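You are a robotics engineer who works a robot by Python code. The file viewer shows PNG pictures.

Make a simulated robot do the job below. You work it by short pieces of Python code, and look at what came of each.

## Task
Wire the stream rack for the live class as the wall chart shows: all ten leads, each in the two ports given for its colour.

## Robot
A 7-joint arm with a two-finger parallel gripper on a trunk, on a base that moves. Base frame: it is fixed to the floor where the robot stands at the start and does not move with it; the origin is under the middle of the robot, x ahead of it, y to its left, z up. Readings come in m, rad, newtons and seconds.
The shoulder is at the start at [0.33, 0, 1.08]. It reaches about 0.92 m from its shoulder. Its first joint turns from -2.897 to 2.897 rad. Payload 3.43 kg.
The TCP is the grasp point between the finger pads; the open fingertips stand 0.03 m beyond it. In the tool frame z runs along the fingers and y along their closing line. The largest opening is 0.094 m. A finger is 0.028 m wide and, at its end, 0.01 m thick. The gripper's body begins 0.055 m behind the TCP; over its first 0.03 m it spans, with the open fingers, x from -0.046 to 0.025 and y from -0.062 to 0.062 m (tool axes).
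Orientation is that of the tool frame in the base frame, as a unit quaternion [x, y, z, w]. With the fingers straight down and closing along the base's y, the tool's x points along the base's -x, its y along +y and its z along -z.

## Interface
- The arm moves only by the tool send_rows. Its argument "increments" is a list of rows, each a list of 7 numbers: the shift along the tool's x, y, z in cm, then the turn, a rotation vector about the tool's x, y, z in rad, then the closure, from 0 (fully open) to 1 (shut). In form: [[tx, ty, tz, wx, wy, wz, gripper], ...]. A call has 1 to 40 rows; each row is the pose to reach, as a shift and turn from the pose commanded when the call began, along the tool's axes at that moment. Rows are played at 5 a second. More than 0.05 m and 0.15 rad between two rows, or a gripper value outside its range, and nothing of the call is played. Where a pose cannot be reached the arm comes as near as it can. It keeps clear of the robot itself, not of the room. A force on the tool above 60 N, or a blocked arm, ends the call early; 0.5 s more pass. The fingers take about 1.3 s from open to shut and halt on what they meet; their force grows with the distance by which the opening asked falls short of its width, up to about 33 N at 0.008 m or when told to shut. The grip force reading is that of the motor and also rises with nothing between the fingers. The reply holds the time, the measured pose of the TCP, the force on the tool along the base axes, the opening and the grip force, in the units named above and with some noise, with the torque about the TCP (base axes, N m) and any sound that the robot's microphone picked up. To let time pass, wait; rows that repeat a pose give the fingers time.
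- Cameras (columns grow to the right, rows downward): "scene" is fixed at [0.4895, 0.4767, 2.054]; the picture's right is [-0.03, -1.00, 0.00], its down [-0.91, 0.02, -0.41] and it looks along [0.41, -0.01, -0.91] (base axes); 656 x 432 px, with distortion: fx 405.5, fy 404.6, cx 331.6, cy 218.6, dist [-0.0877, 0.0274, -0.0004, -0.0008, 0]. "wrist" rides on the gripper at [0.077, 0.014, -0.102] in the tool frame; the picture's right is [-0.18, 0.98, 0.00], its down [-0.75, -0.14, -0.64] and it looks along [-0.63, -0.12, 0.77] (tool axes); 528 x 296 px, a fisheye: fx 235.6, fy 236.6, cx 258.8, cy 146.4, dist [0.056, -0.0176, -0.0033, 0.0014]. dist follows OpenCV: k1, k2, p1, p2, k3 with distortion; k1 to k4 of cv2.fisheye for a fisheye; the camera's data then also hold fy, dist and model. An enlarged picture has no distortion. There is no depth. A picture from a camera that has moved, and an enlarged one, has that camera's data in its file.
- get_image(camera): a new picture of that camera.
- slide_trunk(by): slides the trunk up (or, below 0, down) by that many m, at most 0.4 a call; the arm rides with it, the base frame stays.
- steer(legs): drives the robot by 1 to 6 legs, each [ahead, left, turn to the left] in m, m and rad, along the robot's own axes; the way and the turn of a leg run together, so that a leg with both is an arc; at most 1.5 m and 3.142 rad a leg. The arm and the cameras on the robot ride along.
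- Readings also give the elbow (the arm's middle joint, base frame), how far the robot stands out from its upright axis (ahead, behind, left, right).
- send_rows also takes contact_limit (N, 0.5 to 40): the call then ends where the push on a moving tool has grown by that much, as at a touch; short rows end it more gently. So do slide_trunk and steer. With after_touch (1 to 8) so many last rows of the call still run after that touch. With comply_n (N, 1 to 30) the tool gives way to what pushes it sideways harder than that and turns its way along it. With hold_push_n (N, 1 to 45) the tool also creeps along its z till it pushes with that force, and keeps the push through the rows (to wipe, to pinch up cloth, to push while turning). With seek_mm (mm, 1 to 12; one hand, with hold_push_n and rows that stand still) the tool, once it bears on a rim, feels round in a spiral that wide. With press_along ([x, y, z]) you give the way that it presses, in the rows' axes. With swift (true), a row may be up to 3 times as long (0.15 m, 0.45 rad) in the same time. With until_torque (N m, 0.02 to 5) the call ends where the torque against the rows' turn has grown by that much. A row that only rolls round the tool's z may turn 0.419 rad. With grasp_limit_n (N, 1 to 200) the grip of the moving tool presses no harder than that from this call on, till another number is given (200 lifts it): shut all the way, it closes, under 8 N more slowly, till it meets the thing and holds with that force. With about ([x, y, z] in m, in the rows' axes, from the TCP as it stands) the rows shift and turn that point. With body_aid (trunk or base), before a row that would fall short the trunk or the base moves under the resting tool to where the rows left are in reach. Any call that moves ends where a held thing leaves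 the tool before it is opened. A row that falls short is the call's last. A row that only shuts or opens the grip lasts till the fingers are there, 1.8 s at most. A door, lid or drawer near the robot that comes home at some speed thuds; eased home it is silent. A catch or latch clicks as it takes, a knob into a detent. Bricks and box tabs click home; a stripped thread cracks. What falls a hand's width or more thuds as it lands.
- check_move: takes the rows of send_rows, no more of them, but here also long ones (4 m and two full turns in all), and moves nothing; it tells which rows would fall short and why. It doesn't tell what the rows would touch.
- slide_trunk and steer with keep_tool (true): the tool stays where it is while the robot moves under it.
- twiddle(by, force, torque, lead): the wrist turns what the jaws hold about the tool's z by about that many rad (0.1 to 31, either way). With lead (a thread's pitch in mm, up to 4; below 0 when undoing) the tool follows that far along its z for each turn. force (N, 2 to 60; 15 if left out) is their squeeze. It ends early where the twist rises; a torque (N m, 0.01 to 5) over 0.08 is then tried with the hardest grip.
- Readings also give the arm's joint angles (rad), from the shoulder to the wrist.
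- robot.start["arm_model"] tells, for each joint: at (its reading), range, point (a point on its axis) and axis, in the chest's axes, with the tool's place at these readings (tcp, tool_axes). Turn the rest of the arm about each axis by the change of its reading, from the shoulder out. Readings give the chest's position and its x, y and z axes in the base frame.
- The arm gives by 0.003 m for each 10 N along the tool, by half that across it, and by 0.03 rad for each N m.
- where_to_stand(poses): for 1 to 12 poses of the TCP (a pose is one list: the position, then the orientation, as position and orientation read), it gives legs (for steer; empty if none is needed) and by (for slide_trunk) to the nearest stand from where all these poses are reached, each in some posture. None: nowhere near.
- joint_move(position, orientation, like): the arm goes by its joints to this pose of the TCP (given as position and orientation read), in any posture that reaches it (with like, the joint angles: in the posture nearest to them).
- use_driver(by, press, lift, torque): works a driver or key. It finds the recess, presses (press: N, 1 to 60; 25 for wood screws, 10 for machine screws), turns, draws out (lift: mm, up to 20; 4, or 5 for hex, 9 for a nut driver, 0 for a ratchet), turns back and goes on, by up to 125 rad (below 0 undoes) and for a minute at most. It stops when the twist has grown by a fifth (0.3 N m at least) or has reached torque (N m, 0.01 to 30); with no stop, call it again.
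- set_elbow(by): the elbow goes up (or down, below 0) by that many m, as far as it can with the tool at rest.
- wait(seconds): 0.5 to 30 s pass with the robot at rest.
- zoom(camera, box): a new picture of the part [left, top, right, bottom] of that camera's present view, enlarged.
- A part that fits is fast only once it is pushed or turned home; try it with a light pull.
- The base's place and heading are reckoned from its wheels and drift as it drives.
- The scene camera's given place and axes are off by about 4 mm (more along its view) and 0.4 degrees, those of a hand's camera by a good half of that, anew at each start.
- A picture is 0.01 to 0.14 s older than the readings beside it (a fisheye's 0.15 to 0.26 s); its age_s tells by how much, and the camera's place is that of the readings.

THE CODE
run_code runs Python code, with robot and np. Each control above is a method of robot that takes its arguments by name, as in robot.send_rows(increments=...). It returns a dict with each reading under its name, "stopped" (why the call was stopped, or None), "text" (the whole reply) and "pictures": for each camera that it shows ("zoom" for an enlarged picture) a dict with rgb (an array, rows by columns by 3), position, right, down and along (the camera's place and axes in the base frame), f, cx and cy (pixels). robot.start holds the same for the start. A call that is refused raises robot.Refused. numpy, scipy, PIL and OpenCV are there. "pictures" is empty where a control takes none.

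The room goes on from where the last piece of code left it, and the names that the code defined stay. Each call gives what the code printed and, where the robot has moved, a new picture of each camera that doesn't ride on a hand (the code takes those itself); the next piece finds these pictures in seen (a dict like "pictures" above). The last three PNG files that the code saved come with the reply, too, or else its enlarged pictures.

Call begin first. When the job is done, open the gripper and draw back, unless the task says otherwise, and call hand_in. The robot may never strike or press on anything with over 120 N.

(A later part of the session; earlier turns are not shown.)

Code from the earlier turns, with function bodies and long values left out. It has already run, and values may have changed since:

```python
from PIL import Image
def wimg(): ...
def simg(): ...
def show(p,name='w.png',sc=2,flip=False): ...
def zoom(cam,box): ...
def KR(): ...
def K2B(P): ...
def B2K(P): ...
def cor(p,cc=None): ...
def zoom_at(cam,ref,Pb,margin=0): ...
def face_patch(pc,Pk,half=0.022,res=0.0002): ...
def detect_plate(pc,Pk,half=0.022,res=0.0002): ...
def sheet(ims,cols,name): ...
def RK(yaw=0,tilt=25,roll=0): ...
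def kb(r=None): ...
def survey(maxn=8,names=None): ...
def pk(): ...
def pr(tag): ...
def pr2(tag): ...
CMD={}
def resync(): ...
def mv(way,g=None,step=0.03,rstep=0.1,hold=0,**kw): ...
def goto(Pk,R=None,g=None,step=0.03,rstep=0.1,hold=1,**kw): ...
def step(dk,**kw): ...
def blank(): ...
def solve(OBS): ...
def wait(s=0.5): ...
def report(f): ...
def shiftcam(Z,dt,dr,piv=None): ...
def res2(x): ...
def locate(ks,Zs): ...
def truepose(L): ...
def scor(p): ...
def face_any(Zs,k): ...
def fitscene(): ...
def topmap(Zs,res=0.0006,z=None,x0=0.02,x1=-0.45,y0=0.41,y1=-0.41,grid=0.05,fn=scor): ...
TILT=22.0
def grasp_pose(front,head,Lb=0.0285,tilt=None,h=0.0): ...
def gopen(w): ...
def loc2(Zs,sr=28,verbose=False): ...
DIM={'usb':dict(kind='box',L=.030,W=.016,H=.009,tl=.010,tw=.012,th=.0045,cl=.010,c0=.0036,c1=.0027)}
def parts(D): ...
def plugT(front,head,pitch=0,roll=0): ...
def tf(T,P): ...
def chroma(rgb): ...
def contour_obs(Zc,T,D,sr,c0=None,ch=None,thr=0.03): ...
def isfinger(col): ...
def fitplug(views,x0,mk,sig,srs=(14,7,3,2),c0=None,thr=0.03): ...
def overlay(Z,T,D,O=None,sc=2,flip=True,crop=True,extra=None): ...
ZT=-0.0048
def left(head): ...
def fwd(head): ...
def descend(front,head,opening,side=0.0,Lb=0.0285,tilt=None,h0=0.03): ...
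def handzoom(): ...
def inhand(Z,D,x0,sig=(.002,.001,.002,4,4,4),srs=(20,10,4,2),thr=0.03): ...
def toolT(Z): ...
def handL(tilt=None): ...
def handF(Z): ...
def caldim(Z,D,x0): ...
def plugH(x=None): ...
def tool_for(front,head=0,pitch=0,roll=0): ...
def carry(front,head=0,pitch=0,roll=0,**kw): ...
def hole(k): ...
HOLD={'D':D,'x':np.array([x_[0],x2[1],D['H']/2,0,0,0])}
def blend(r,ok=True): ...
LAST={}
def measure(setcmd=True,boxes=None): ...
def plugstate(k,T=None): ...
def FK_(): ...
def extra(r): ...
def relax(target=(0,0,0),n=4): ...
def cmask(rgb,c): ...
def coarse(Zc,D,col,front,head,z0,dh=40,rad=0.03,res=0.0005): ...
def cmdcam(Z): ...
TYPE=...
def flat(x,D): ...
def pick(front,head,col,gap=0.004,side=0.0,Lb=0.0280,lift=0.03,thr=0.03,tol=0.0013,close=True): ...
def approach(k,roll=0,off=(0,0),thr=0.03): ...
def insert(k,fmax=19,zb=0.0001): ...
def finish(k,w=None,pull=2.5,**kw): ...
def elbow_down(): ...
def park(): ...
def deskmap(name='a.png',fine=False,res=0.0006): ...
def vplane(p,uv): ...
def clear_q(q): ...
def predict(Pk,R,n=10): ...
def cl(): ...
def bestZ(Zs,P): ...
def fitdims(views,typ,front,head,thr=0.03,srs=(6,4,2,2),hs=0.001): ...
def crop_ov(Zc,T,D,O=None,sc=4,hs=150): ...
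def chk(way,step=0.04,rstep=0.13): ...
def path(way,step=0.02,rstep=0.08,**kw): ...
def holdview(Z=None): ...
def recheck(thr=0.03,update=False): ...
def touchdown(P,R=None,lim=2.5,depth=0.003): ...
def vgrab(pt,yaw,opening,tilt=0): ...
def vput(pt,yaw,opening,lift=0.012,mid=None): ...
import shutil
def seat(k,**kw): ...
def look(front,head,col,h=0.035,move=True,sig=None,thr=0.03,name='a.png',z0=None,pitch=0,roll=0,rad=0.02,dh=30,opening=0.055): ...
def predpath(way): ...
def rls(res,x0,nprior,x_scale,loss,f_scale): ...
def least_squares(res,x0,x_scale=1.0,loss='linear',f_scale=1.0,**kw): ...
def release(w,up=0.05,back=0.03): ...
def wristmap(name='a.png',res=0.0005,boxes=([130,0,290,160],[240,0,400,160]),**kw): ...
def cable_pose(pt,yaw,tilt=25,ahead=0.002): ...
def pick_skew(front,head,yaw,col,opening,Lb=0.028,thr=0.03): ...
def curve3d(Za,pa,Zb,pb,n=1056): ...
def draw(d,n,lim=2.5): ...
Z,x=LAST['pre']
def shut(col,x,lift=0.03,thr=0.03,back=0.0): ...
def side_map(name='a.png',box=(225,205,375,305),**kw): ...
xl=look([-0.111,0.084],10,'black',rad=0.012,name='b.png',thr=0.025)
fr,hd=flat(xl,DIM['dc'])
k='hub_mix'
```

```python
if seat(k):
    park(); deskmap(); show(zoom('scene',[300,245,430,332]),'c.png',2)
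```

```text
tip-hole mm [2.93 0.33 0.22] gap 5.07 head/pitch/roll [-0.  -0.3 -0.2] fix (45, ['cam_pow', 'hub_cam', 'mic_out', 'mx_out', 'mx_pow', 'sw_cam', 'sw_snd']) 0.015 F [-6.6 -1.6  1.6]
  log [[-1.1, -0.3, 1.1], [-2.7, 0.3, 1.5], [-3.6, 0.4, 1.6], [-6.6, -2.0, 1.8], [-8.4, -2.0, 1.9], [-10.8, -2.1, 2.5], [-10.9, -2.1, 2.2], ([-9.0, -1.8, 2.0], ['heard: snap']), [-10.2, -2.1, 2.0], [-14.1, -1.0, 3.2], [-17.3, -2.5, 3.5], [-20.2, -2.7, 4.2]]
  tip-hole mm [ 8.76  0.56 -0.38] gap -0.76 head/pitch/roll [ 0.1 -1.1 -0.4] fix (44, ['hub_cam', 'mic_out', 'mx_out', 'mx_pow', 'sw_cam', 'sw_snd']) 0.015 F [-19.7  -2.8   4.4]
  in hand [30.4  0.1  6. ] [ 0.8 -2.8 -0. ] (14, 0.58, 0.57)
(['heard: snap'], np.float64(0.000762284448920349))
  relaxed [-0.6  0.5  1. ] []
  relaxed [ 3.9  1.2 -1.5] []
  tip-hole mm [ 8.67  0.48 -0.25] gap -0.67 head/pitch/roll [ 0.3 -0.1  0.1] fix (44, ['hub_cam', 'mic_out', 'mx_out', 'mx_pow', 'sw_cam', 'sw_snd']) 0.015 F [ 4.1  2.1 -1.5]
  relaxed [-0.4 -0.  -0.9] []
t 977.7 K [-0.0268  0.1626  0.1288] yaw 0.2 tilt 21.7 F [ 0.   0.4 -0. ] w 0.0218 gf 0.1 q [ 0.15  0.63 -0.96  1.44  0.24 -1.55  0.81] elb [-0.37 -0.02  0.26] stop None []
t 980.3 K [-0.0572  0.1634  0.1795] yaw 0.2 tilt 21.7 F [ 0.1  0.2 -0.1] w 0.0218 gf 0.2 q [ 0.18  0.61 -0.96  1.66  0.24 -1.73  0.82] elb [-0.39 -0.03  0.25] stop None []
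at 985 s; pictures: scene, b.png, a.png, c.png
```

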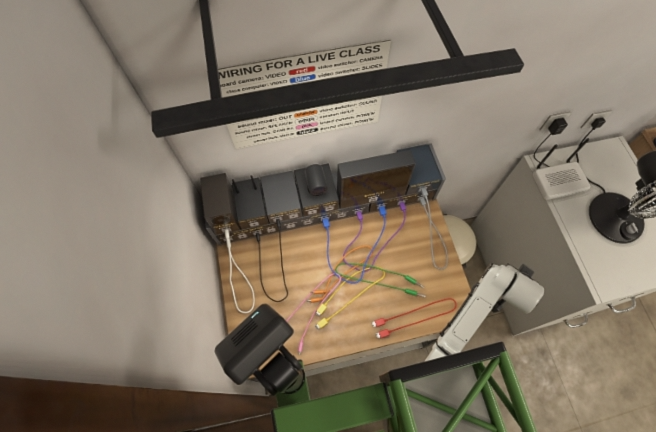

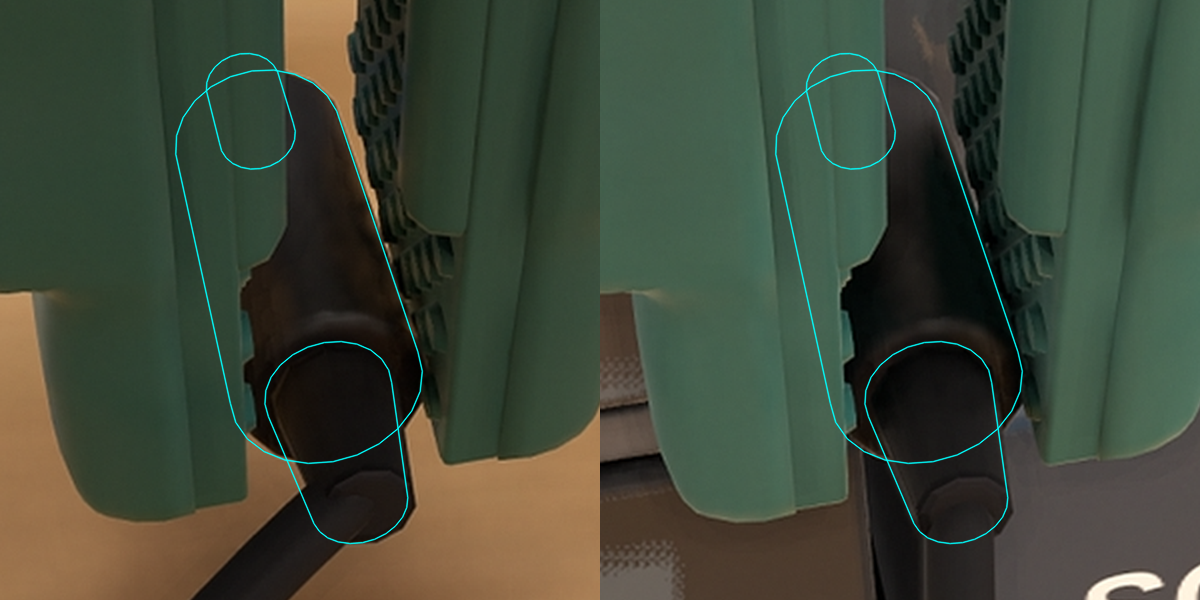

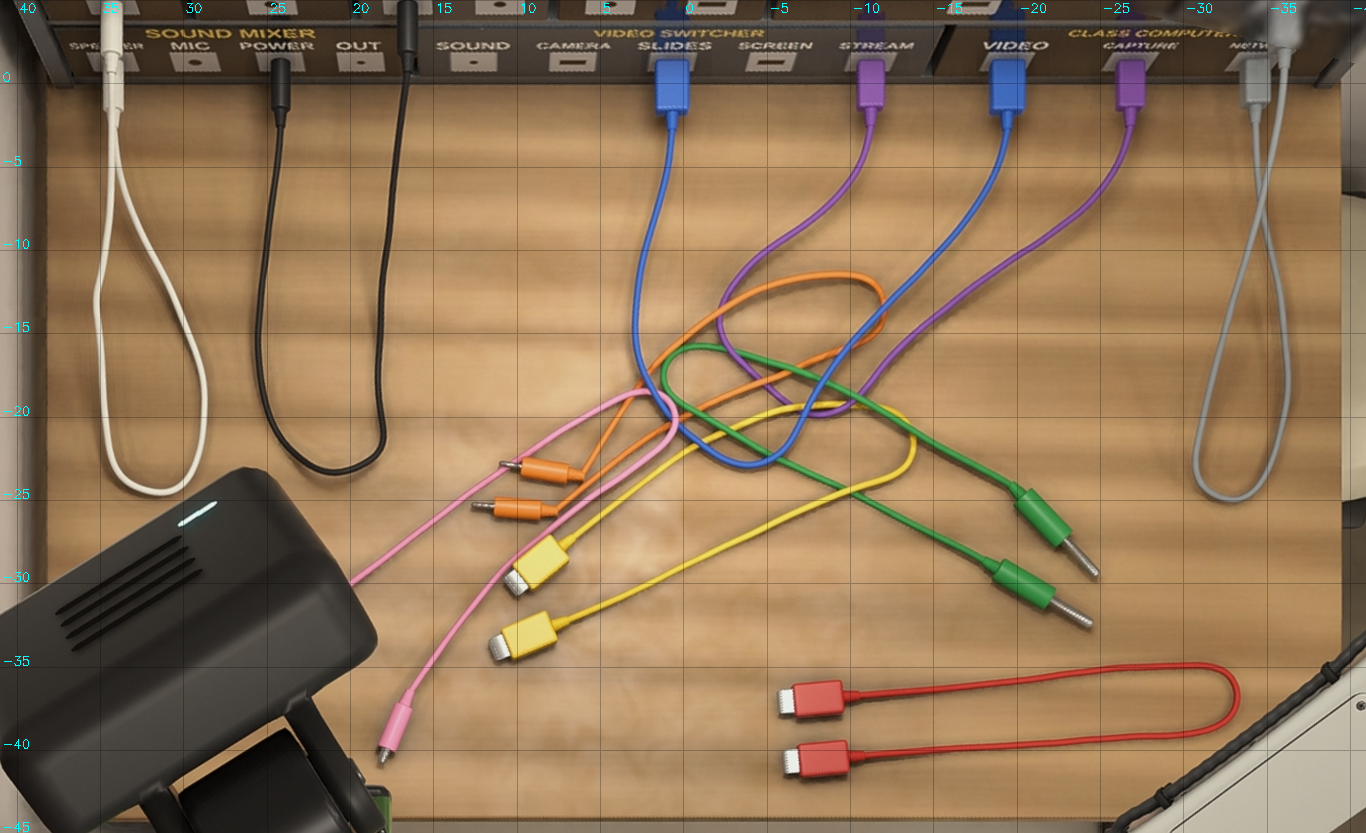

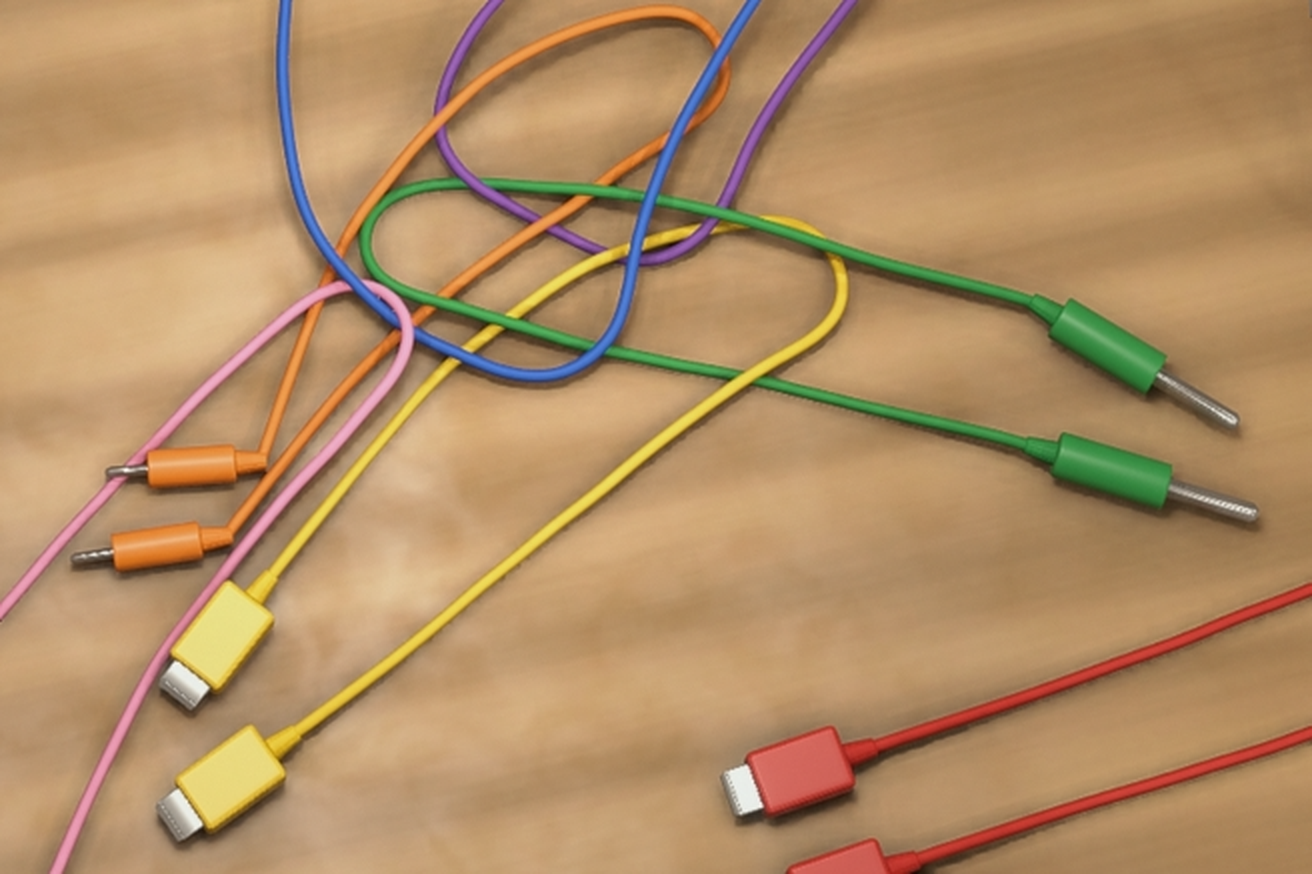

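```python
import inspect
print(DIM); print(TYPE)
deskmap()
```

```text
{'usb': {'kind': 'box', 'L': np.float64(0.028048016798638456), 'W': np.float64(0.016052599991581325), 'H': np.float64(0.009789969294779002), 'tl': 0.009, 'tw': 0.012, 'th': 0.0045, 'cl': np.float64(0.01000050510454646), 'c0': np.float64(0.003948027084516141), 'c1': np.float64(0.002774841647708375), 'b': np.float64(0.0018667201940389992)}, 'rj': {'kind': 'box', 'L': 0.026, 'W': 0.015, 'H': 0.0128, 'tl': 0.011, 'tw': 0.0118, 'th': 0.008, 'cl': 0.01, 'c0': np.float64(0.003933098777912581), 'c1': np.float64(0.002784132348875875), 'b': 0.0019}, 'hdmi': {'kind': 'box', 'L': 0.03, 'W': 0.02, 'H': 0.011, 'tl': 0.009, 'tw': 0.014, 'th': 0.0045, 'cl': np.float64(0.009999939743364189), 'c0': np.float64(0.00397975360933104), 'c1': np.float64(0.002795967561980617), 'b': 0.0019}, 'jack': {'kind': 'cyl', 'L': np.float64(0.028476874523314624), 'W': np.float64(0.011939258617907693), 'H': np.float64(0.011939258617907693), 'tl': 0.013, 'tw': 0.0035, 'cl': np.float64(0.010000093286583413), 'c0': np.float64(0.003929689776487113), 'c1': np.float64(0.002804446629805801), 'b': np.float64(0.0005812422701426854)}, 'dc': {'kind': 'cyl', 'L': np.float64(0.028476874523314624), 'W': np.float64(0.011939258617907693), 'H': np.float64(0.011939258617907693), 'tl': 0.008, 'tw': 0.0055, 'cl': np.float64(0.010000093286583413), 'c0': np.float64(0.003929689776487113), 'c1': np.float64(0.002804446629805801), 'b': np.float64(0.0005812422701426854)}, 'big': {'kind': 'cyl', 'L': 0.036, 'W': 0.014, 'H': 0.014, 'tl': 0.028, 'tw': 0.0063, 'cl': 0.01, 'c0': 0.0039, 'c1': 0.0028, 'b': 0.0008}}
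{'purple': 'usb', 'red': 'hdmi', 'blue': 'hdmi', 'yellow': 'hdmi', 'grey': 'rj', 'green': 'big', 'white': 'jack', 'orange': 'jack', 'pink': 'dc', 'black': 'dc'}
at 985 s; pictures: a.png
```

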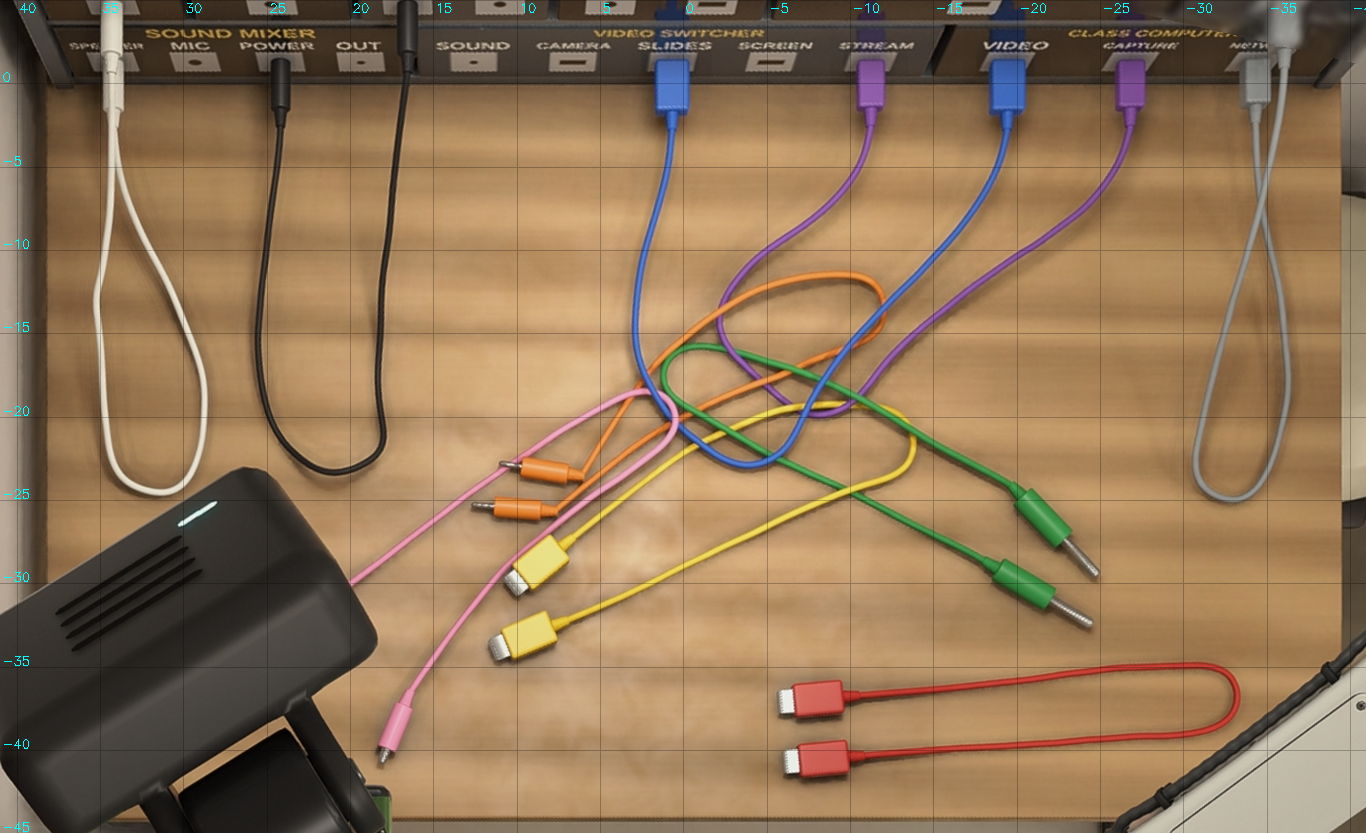

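```python
S=simg()
Zs=zoom_at('scene',S,K2B(np.array([[-0.10,0.12,ZT],[-0.30,0.12,ZT],[-0.10,-0.16,ZT],[-0.30,-0.16,ZT]])) if False else np.array([K2B(np.array(p)) for p in [[-0.10,0.12,ZT],[-0.30,0.12,ZT],[-0.10,-0.16,ZT],[-0.30,-0.16,ZT]]]))
show(Zs,'a.png',sc=2)
```

```text
at 985 s; pictures: a.png
```

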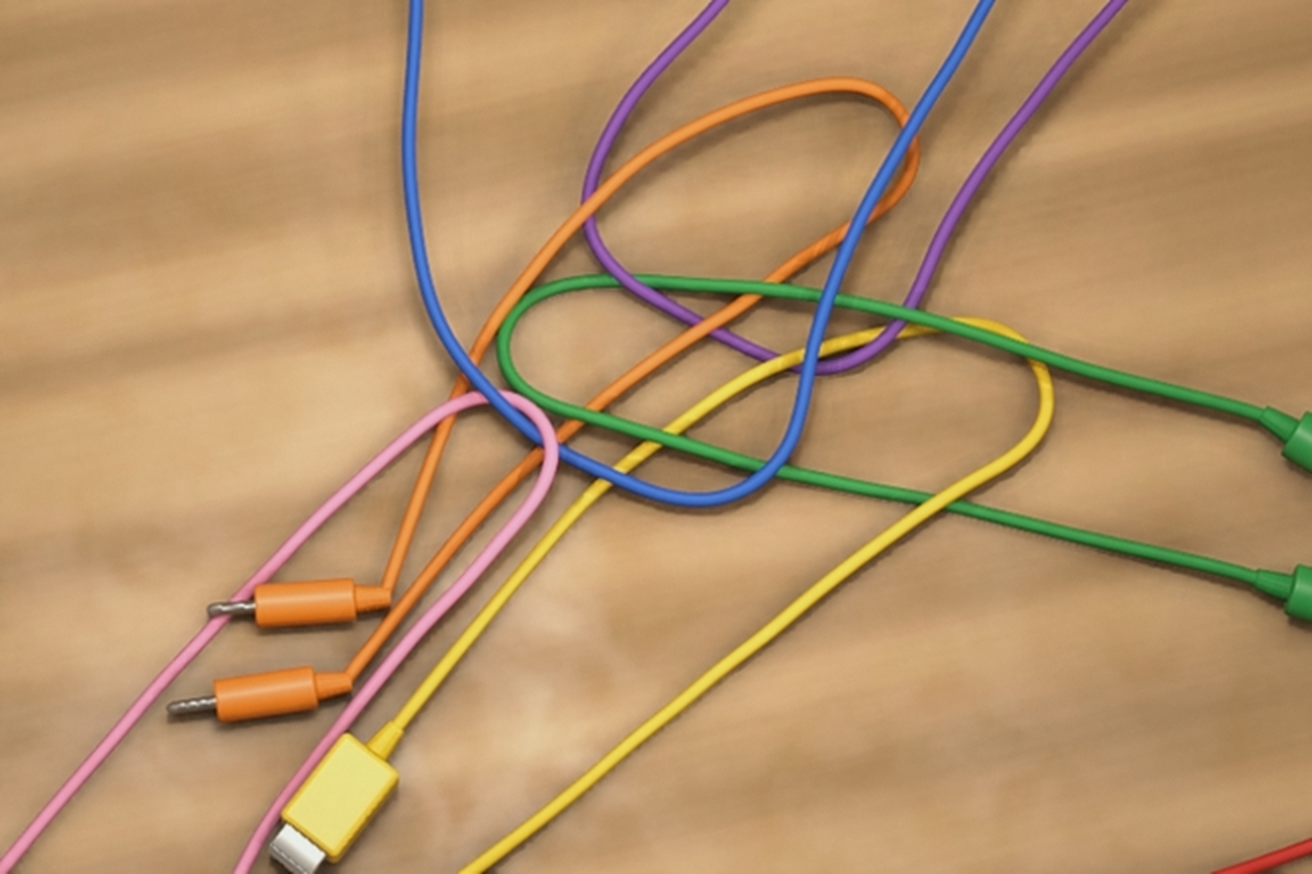

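```python
P,R=cable_pose([-0.1145,-0.093],-92,30)
way=[(np.array([-0.22,-0.2,0.17]),RK(-70,32)),(P+[0,0,0.10],R),(P+[0,0,0.04],R)]
predpath(way); print(chk(way))
lay=[(np.array([-0.11,-0.07,0.07]),RK(-92,30)),(np.array([-0.11,-0.2,0.17]),RK(-92,30)),(np.array([-0.12,-0.22,0.30]),RK(-70,30)),(np.array([-0.14,-0.15,0.385]),RK(-20,40)),(np.array([-0.14,-0.05,0.385]),RK(40,40)),(np.array([-0.10,0.09,0.385]),RK(90,45))]
predpath(way+lay)
```

```text
[-0.22 -0.2   0.17] [ 0.81  0.13 -0.82  2.02 -0.45 -1.87  1.04] 0.0 [0.39  0.501 0.366 0.105]
   [-0.114 -0.088  0.128] [ 0.33  0.46 -0.74  1.5  -0.21 -2.01  1.85] 0.0078 [0.279 0.407 0.377 0.113]
   [-0.114 -0.088  0.068] [ 0.32  0.43 -0.75  1.36 -0.21 -1.88  1.91] 0.0 [0.279 0.407 0.372 0.147]
('every row is in reach', 14)
   [-0.22 -0.2   0.17] [ 0.81  0.13 -0.82  2.02 -0.45 -1.87  1.04] 0.0 [0.39  0.501 0.366 0.105]
   [-0.114 -0.088  0.128] [ 0.33  0.46 -0.74  1.5  -0.21 -2.01  1.85] 0.0078 [0.279 0.407 0.377 0.113]
   [-0.114 -0.088  0.068] [ 0.32  0.43 -0.75  1.36 -0.21 -1.88  1.91] 0.0 [0.279 0.407 0.372 0.147]
   [-0.11 -0.07  0.07] [ 0.28  0.44 -0.75  1.34 -0.19 -1.89  1.95] 0.0 [0.262 0.389 0.367 0.148]
   [-0.11 -0.2   0.17] [ 0.52  0.52 -0.69  1.53 -0.22 -2.    1.61] 0.0 [0.277 0.405 0.373 0.151]
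   [-0.12 -0.22  0.3 ] [ 0.22  0.56 -0.17  1.8  -0.44 -2.01  0.87] 0.0259 [0.392 0.52  0.384 0.166]
   [-0.14  -0.15   0.385] [-0.09  0.55  0.18  2.24 -0.29 -2.01  0.01] 0.0259 [0.394 0.46  0.326 0.17 ]
   [-0.14  -0.05   0.385] [ 0.7   0.59 -0.6   2.35  0.92 -2.01 -0.03] 0.0051 [0.401 0.411 0.312 0.17 ]
   [-0.1    0.09   0.385] [ 0.48  0.8  -0.61  1.93  1.41 -1.9  -0.55] 0.0 [0.379 0.331 0.456 0.187]
at 985 s; pictures: scene
```

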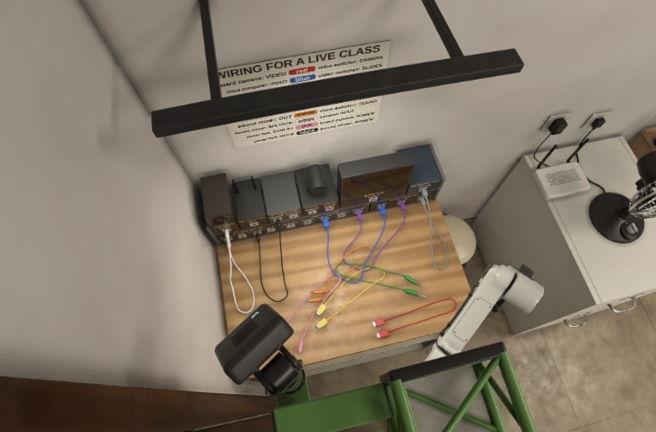

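```python
P,R=cable_pose([-0.1145,-0.093],-92,32)
path([(np.array([-0.22,-0.2,0.16]),RK(-70,32)),(P+[0,0,0.08],R)],step=0.03,rstep=0.1); goto(P+[0,0,0.035],R,g=gopen(0.012),hold=3); wait(0.7); kb(); cl()
w=wristmap('a.png',res=0.0003,x0=-0.05,x1=-0.22,y0=0.0,y1=-0.22,grid=0.02); show(w,'b.png')
```

```text
t 991.1 K [-0.1146 -0.0871  0.0632] yaw -92.1 tilt 32.1 F [-0.1 -0.1 -0.1] w 0.0117 gf 0.0 q [ 0.33  0.44 -0.79  1.32 -0.22 -1.87  1.94] elb [-0.44 -0.05  0.22] stop None []
clear wrist/body/elbow/elbow-z [0.273 0.403 0.373 0.149]
at 991 s; pictures: scene, a.png, b.png
```

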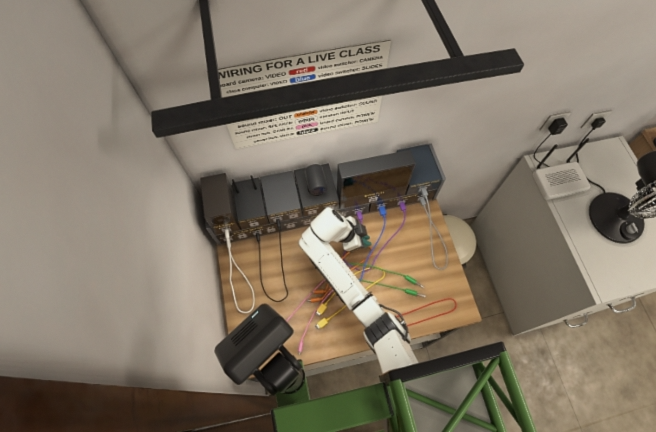

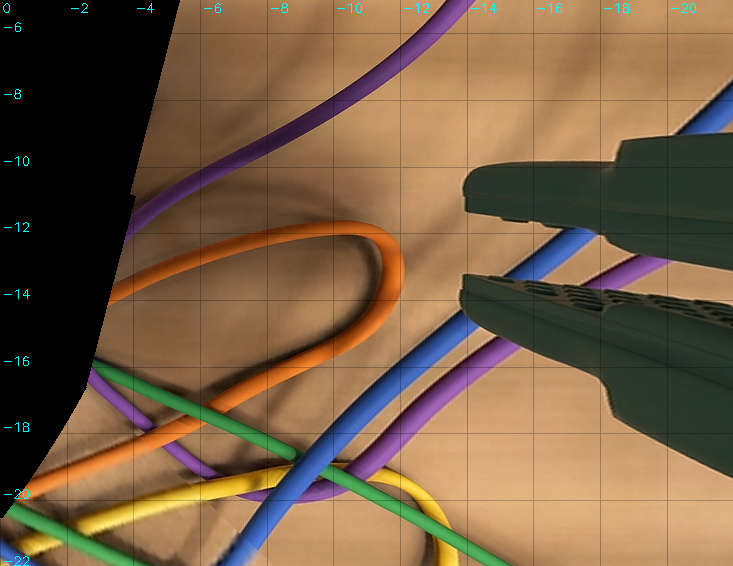

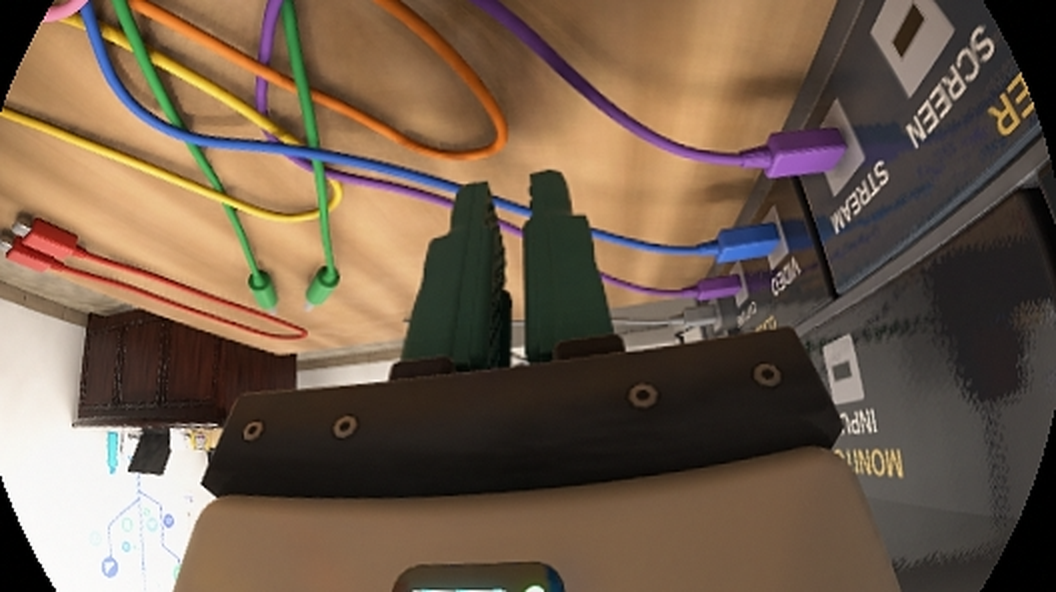

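```python
P,R=cable_pose([-0.1190,-0.093],-85,32)
goto(P+[0,0,0.03],R); touchdown(P,R); kb(); print((pk()-P).round(4)); wait(0.5); show(zoom('wrist',[190,30,330,150]),'a.png',sc=0.8)
```

```text
t 995.2 K [-0.1183 -0.0879  0.0283] yaw -85.1 tilt 31.9 F [-1.2 -0.1  1.6] w 0.0116 gf 0.0 q [ 0.39  0.39 -0.87  1.3  -0.24 -1.74  1.87] elb [-0.46 -0.05  0.21] stop None []
[ 0.0012 -0.0009  0.0002]
at 996 s; pictures: scene, a.png
```

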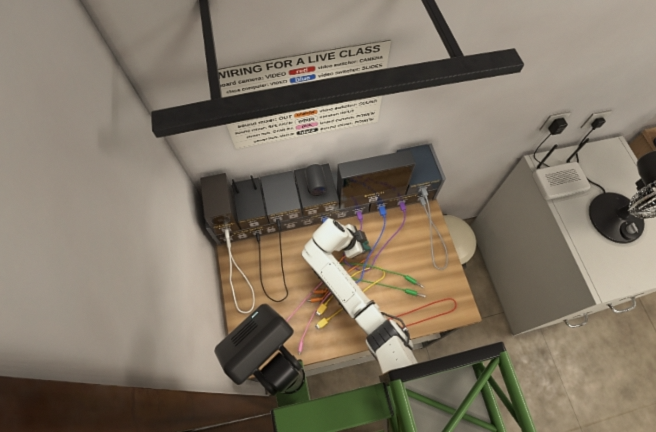

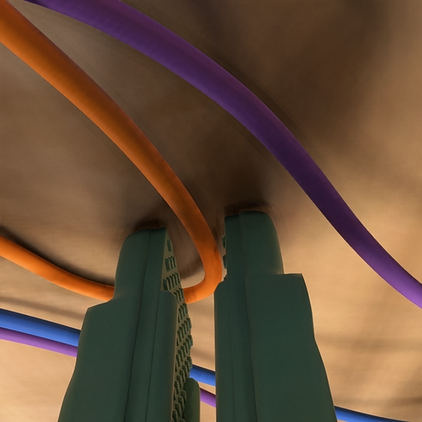

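```python
step([0,0,0],g=1.0,hold=3); wait(0.7); kb()
draw([0.005,0.02,0.015],2); draw([0,0.0,0.04],3)
show(wimg(),'b.png'); side_map('a.png',box=(280,215,430,315),y1=-0.3,y0=0.25,x0=0.02,x1=-0.36)
```

```text
t 997.7 K [-0.118  -0.0876  0.0283] yaw -84.5 tilt 31.9 F [1.  0.5 1. ] w 0.0029 gf 33.1 q [ 0.39  0.39 -0.87  1.3  -0.24 -1.74  1.86] elb [-0.46 -0.06  0.21] stop None []
[-0.   0.3 -0. ] [] [-0.2 -0.1  0.1] [] 
t 1000.0 K [-0.1141 -0.0667  0.0419] yaw -84.5 tilt 31.9 F [ 0.5 -0.3 -0. ] w 0.0029 gf 33.4 q [ 0.34  0.41 -0.86  1.32 -0.22 -1.79  1.89] elb [-0.45 -0.05  0.21] stop None []
[ 0.1 -0.3 -0.3] [] [-0.  -0.2  0. ] [] [-0.2 -0.2 -0.2] [] 
t 1003.2 K [-0.1145 -0.0668  0.083 ] yaw -84.5 tilt 32.0 F [-0.2 -0.1 -0.4] w 0.0029 gf 33.3 q [ 0.34  0.42 -0.84  1.42 -0.23 -1.89  1.84] elb [-0.44 -0.05  0.21] stop None []
at 1003 s; pictures: scene, b.png, a.png
```

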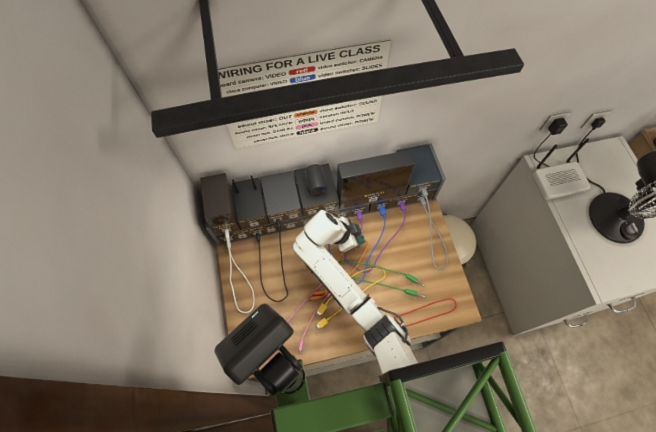

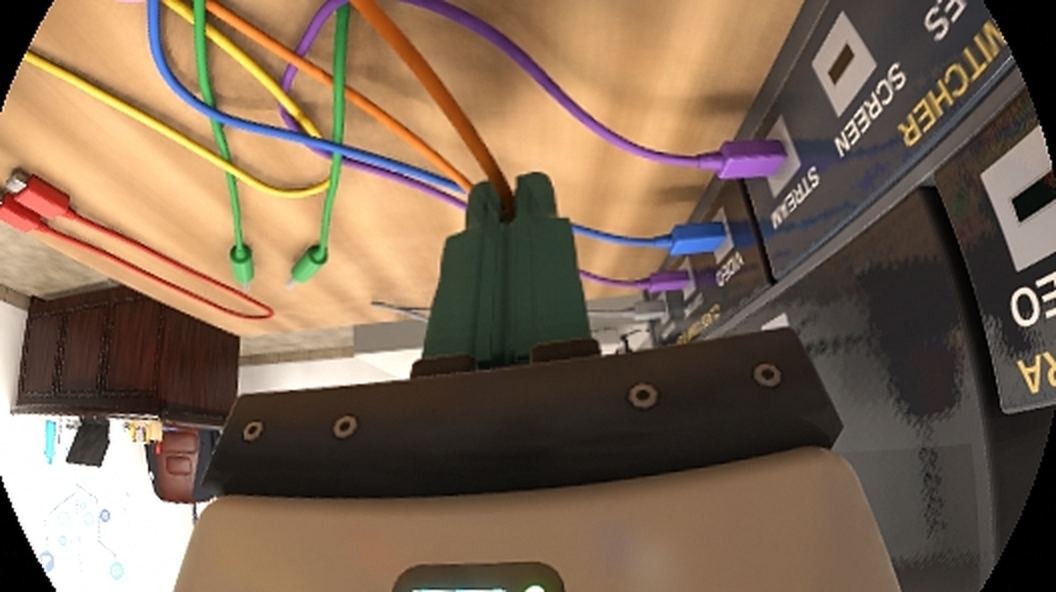

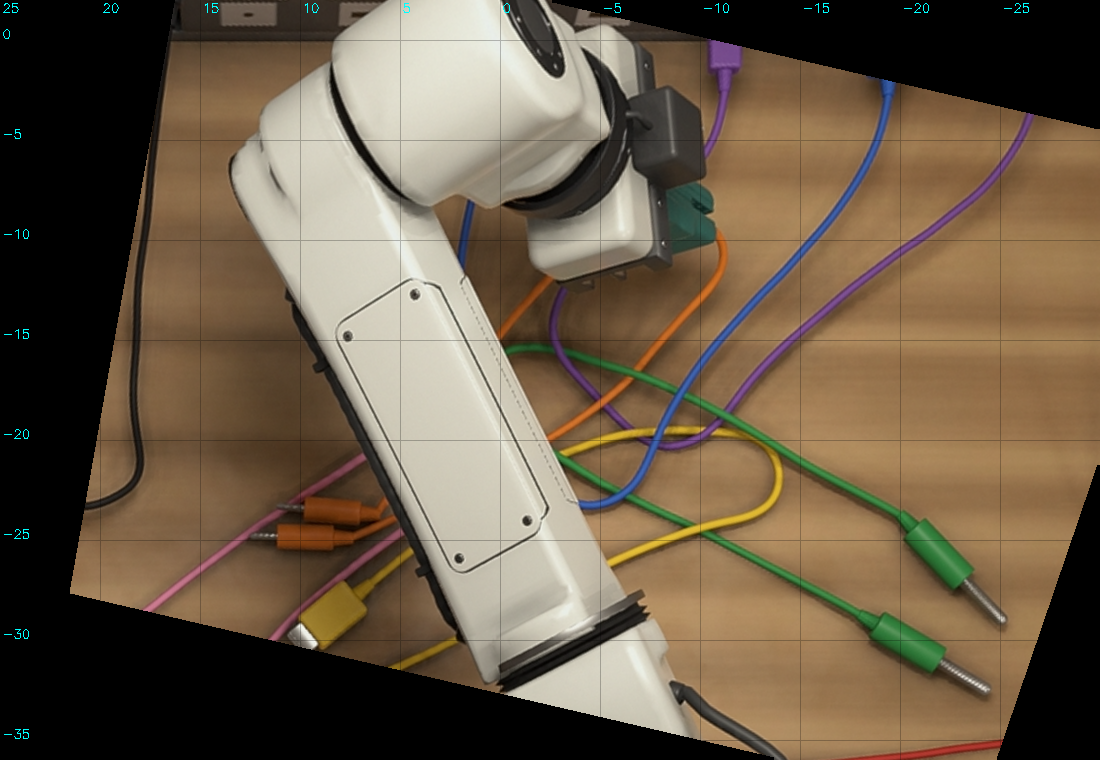

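```python
goto(B2K(CMD['p'])+[0,-0.02,0.0],RK(-80,38),step=0.008)
draw([0,-0.13,0.03],8); draw([0,-0.03,0.07],5); cl()
side_map('a.png',box=(270,215,420,325),y1=-0.3,y0=0.25,x0=0.02,x1=-0.36)
```

```text
[-0.5  0.1 -0.1] [] [-0.1 -0.  -0.2] [] [ 0.3  0.2 -0. ] [] [0.1 0.  0.2] [] [-0.3  0.2 -0. ] [] [-0.2  0.3 -0.1] [] [ 0.5 -0.3  0.5] [] [-0.1 -0.1 -0.5] [] 
t 1013.8 K [-0.1143 -0.217   0.1118] yaw -80.4 tilt 38.0 F [-0.3  0.  -0.5] w 0.0029 gf 33.4 q [ 0.63  0.4  -0.83  1.47 -0.37 -1.73  1.49] elb [-0.46 -0.1   0.21] stop None []
[-0.2  0.2  0.2] [] [-0.1  0.2 -0.3] [] [ 0.1  0.2 -0.2] [] [ 0.1 -0.1 -0.4] [] [ 0.2  0.3 -0.1] [] 
t 1018.9 K [-0.1144 -0.2471  0.1825] yaw -80.5 tilt 38.0 F [-0.5  0.3 -0.7] w 0.0029 gf 32.5 q [ 0.68  0.48 -0.8   1.6  -0.34 -1.86  1.37] elb [-0.45 -0.12  0.23] stop None []
clear wrist/body/elbow/elbow-z [0.418 0.547 0.44  0.156]
at 1019 s; pictures: scene, a.png
```

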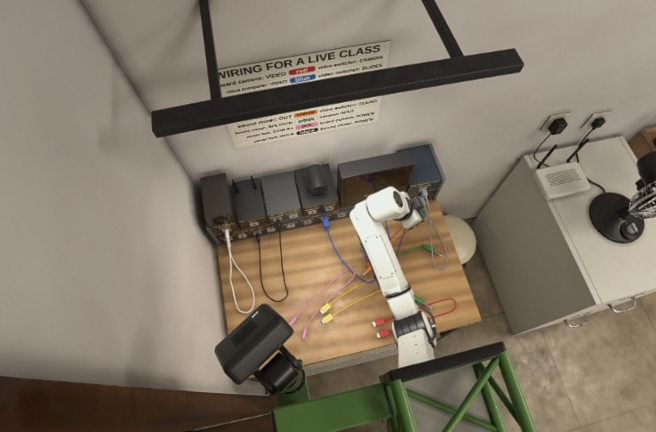

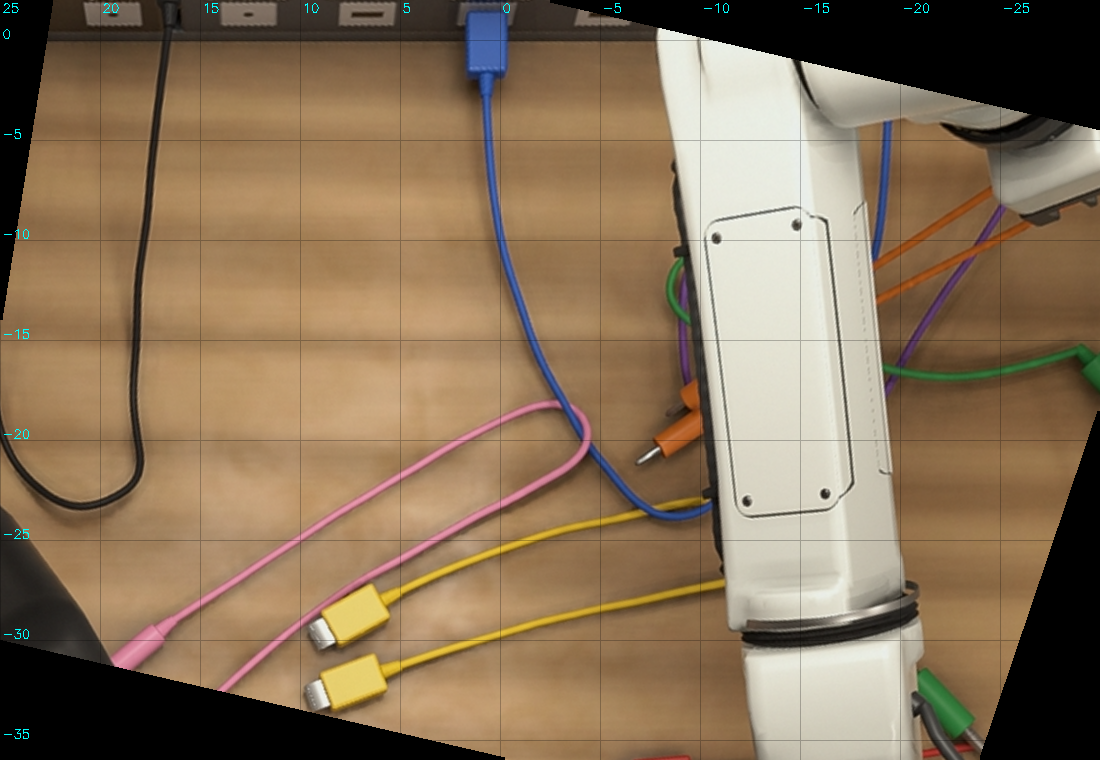

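```python
show(zoom('scene',[340,195,480,315]),'a.png',sc=1); show(wimg(),'b.png')
```

```text
at 1019 s; pictures: a.png, b.png
```

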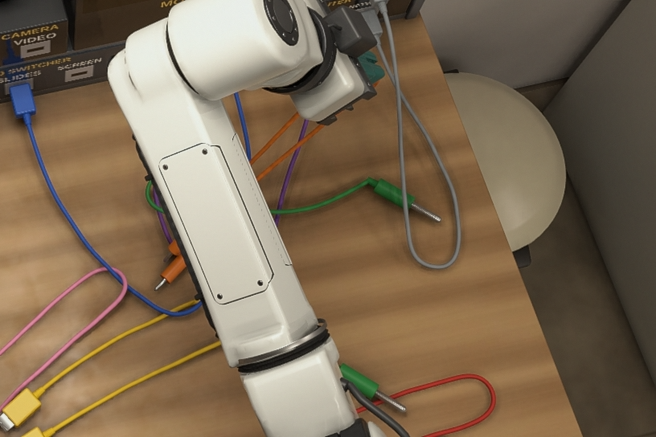

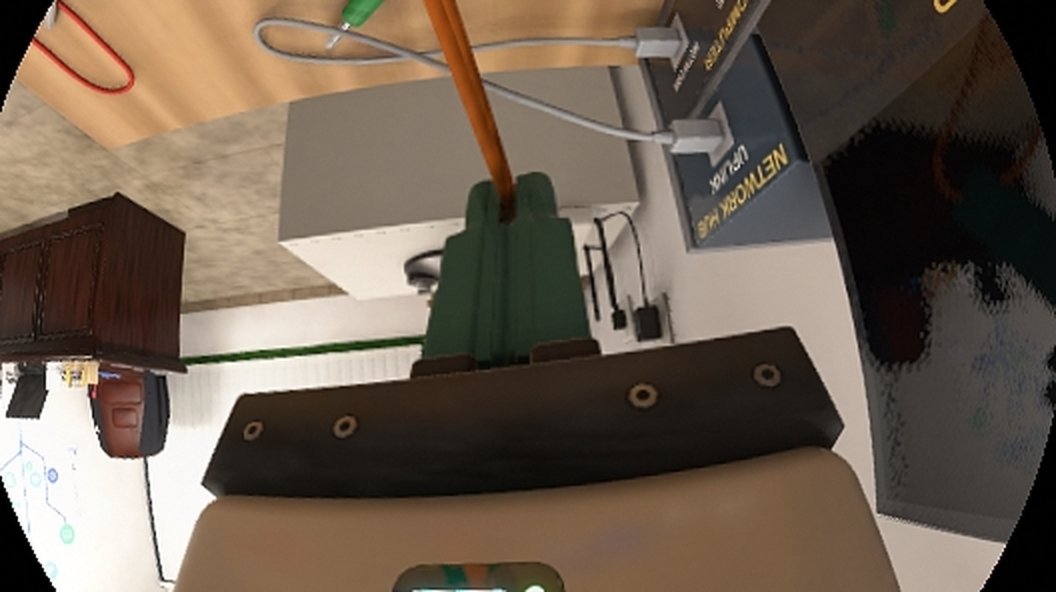

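```python
way=[(np.array([-0.14,-0.22,0.225]),RK(-55,38)),(np.array([-0.18,-0.18,0.265]),RK(-15,38))]
print(chk(way)); path(way,step=0.01,rstep=0.06); wait(0.8); kb(); show(wimg(),'b.png',flip=True); show(zoom('scene',[310,200,470,330]),'a.png',sc=1.5)
```

```text
('every row is in reach', 10)
t 1024.5 K [-0.1803 -0.1816  0.2659] yaw -14.8 tilt 38.1 F [-0.   0.7 -0.5] w 0.0029 gf 32.7 q [ 0.99  0.22 -0.87  2.32  0.06 -1.81  0.22] elb [-0.53 -0.09  0.19] stop None []
at 1025 s; pictures: scene, b.png, a.png
```

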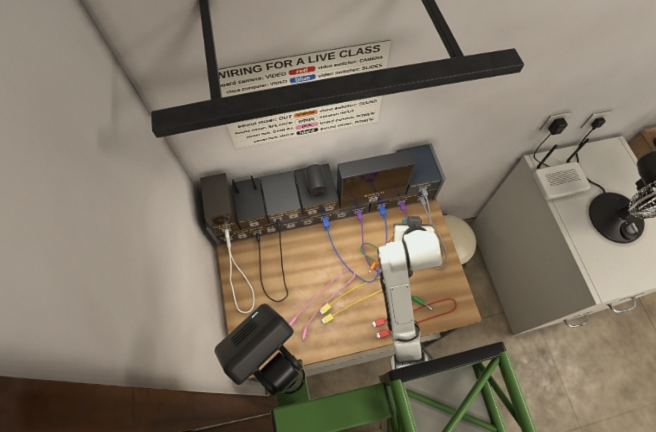

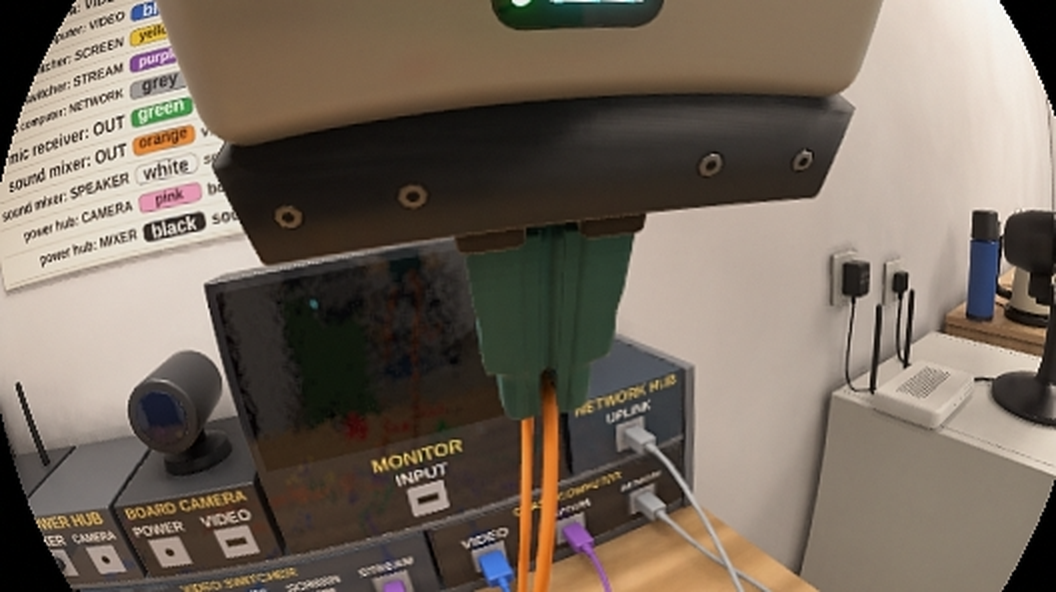

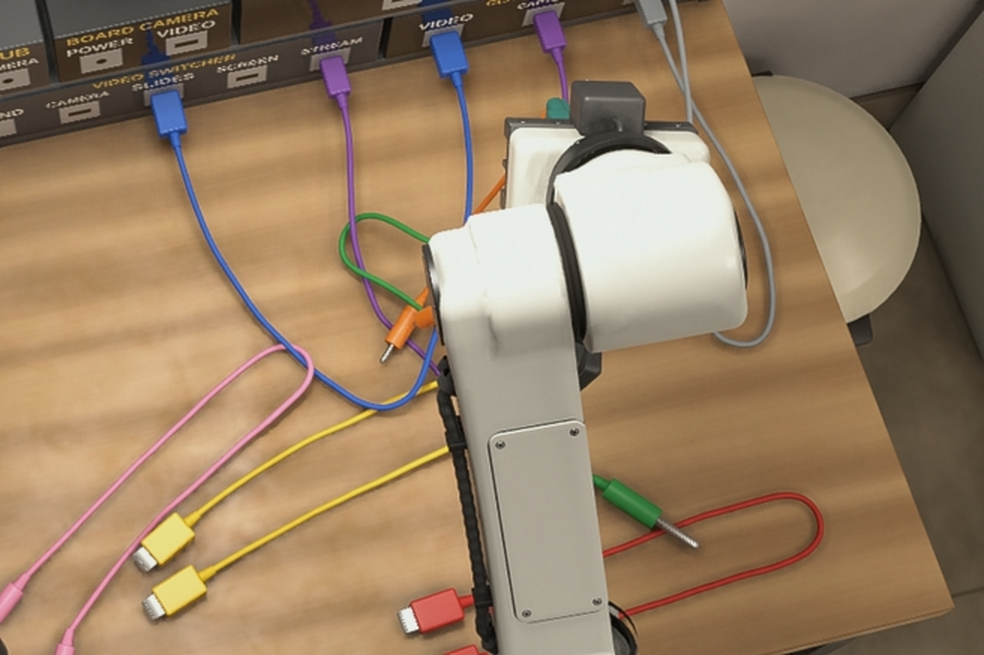

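```python
way=[(np.array([-0.18,-0.15,0.33]),RK(-15,45)),(np.array([-0.17,-0.13,0.385]),RK(-15,50))]
print(chk(way)); path(way,step=0.01,rstep=0.06); wait(0.8); kb();  show(zoom('scene',[300,190,460,320]),'a.png',sc=1.5)
```

```text
('every row is in reach', 4)
t 1029.6 K [-0.1686 -0.1302  0.3845] yaw -15.2 tilt 49.9 F [ 0.1 -0.2  0. ] w 0.0029 gf 32.5 q [ 0.84  0.45 -0.92  2.49  0.02 -1.95  0.47] elb [-0.47 -0.13  0.22] stop None []
at 1030 s; pictures: scene, a.png
```

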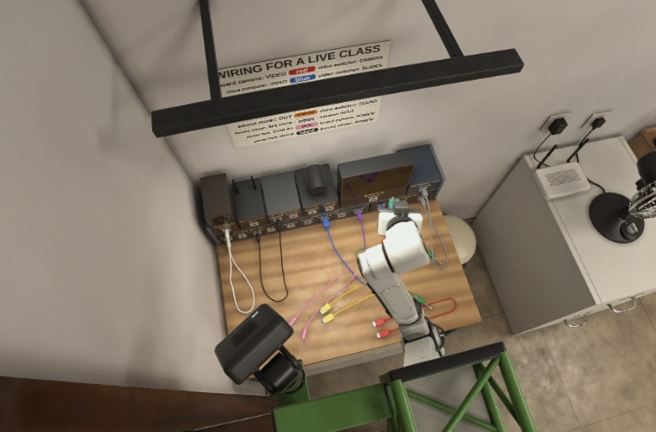

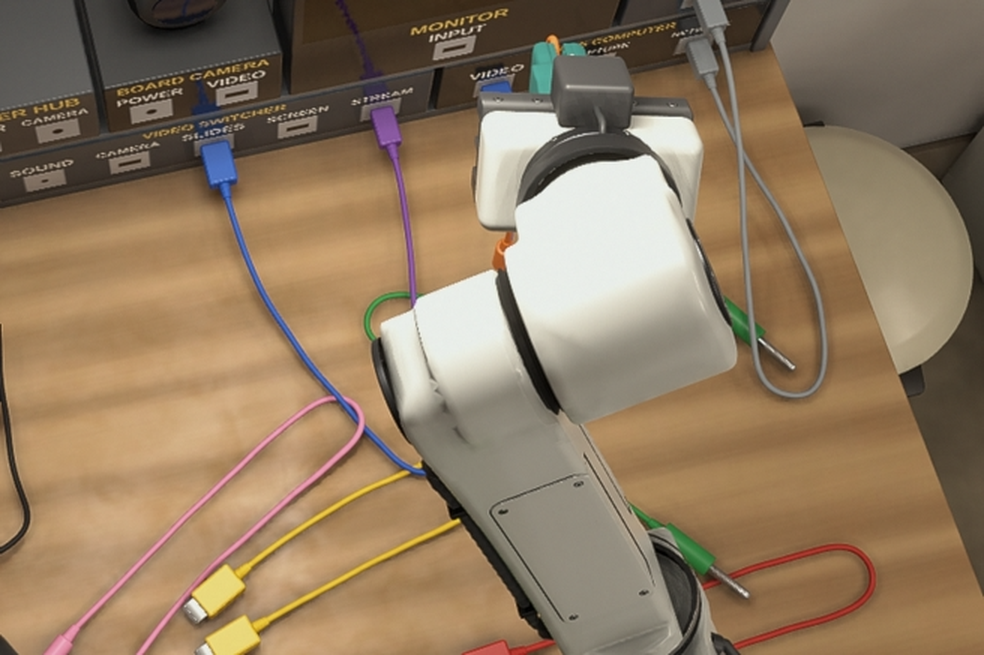

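```python
way=[(np.array([-0.15,-0.07,0.385]),RK(25,48)),(np.array([-0.12,0.0,0.385]),RK(60,46)),(np.array([-0.10,0.065,0.385]),RK(90,45))]
print(chk(way)); path(way,step=0.012,rstep=0.07); wait(1.5); kb(); cl(); show(zoom('scene',[230,180,400,320]),'a.png',sc=1.5)
```

```text
('every row is in reach', 16)
t 1038.5 K [-0.0995  0.0636  0.3838] yaw 90.2 tilt 45.4 F [ 0.   0.  -0.4] w 0.0029 gf 33.1 q [ 0.68  0.91 -0.83  1.92  1.55 -1.75 -0.57] elb [-0.36 -0.19  0.34] stop None []
clear wrist/body/elbow/elbow-z [0.405 0.357 0.513 0.264]
at 1039 s; pictures: scene, a.png
```

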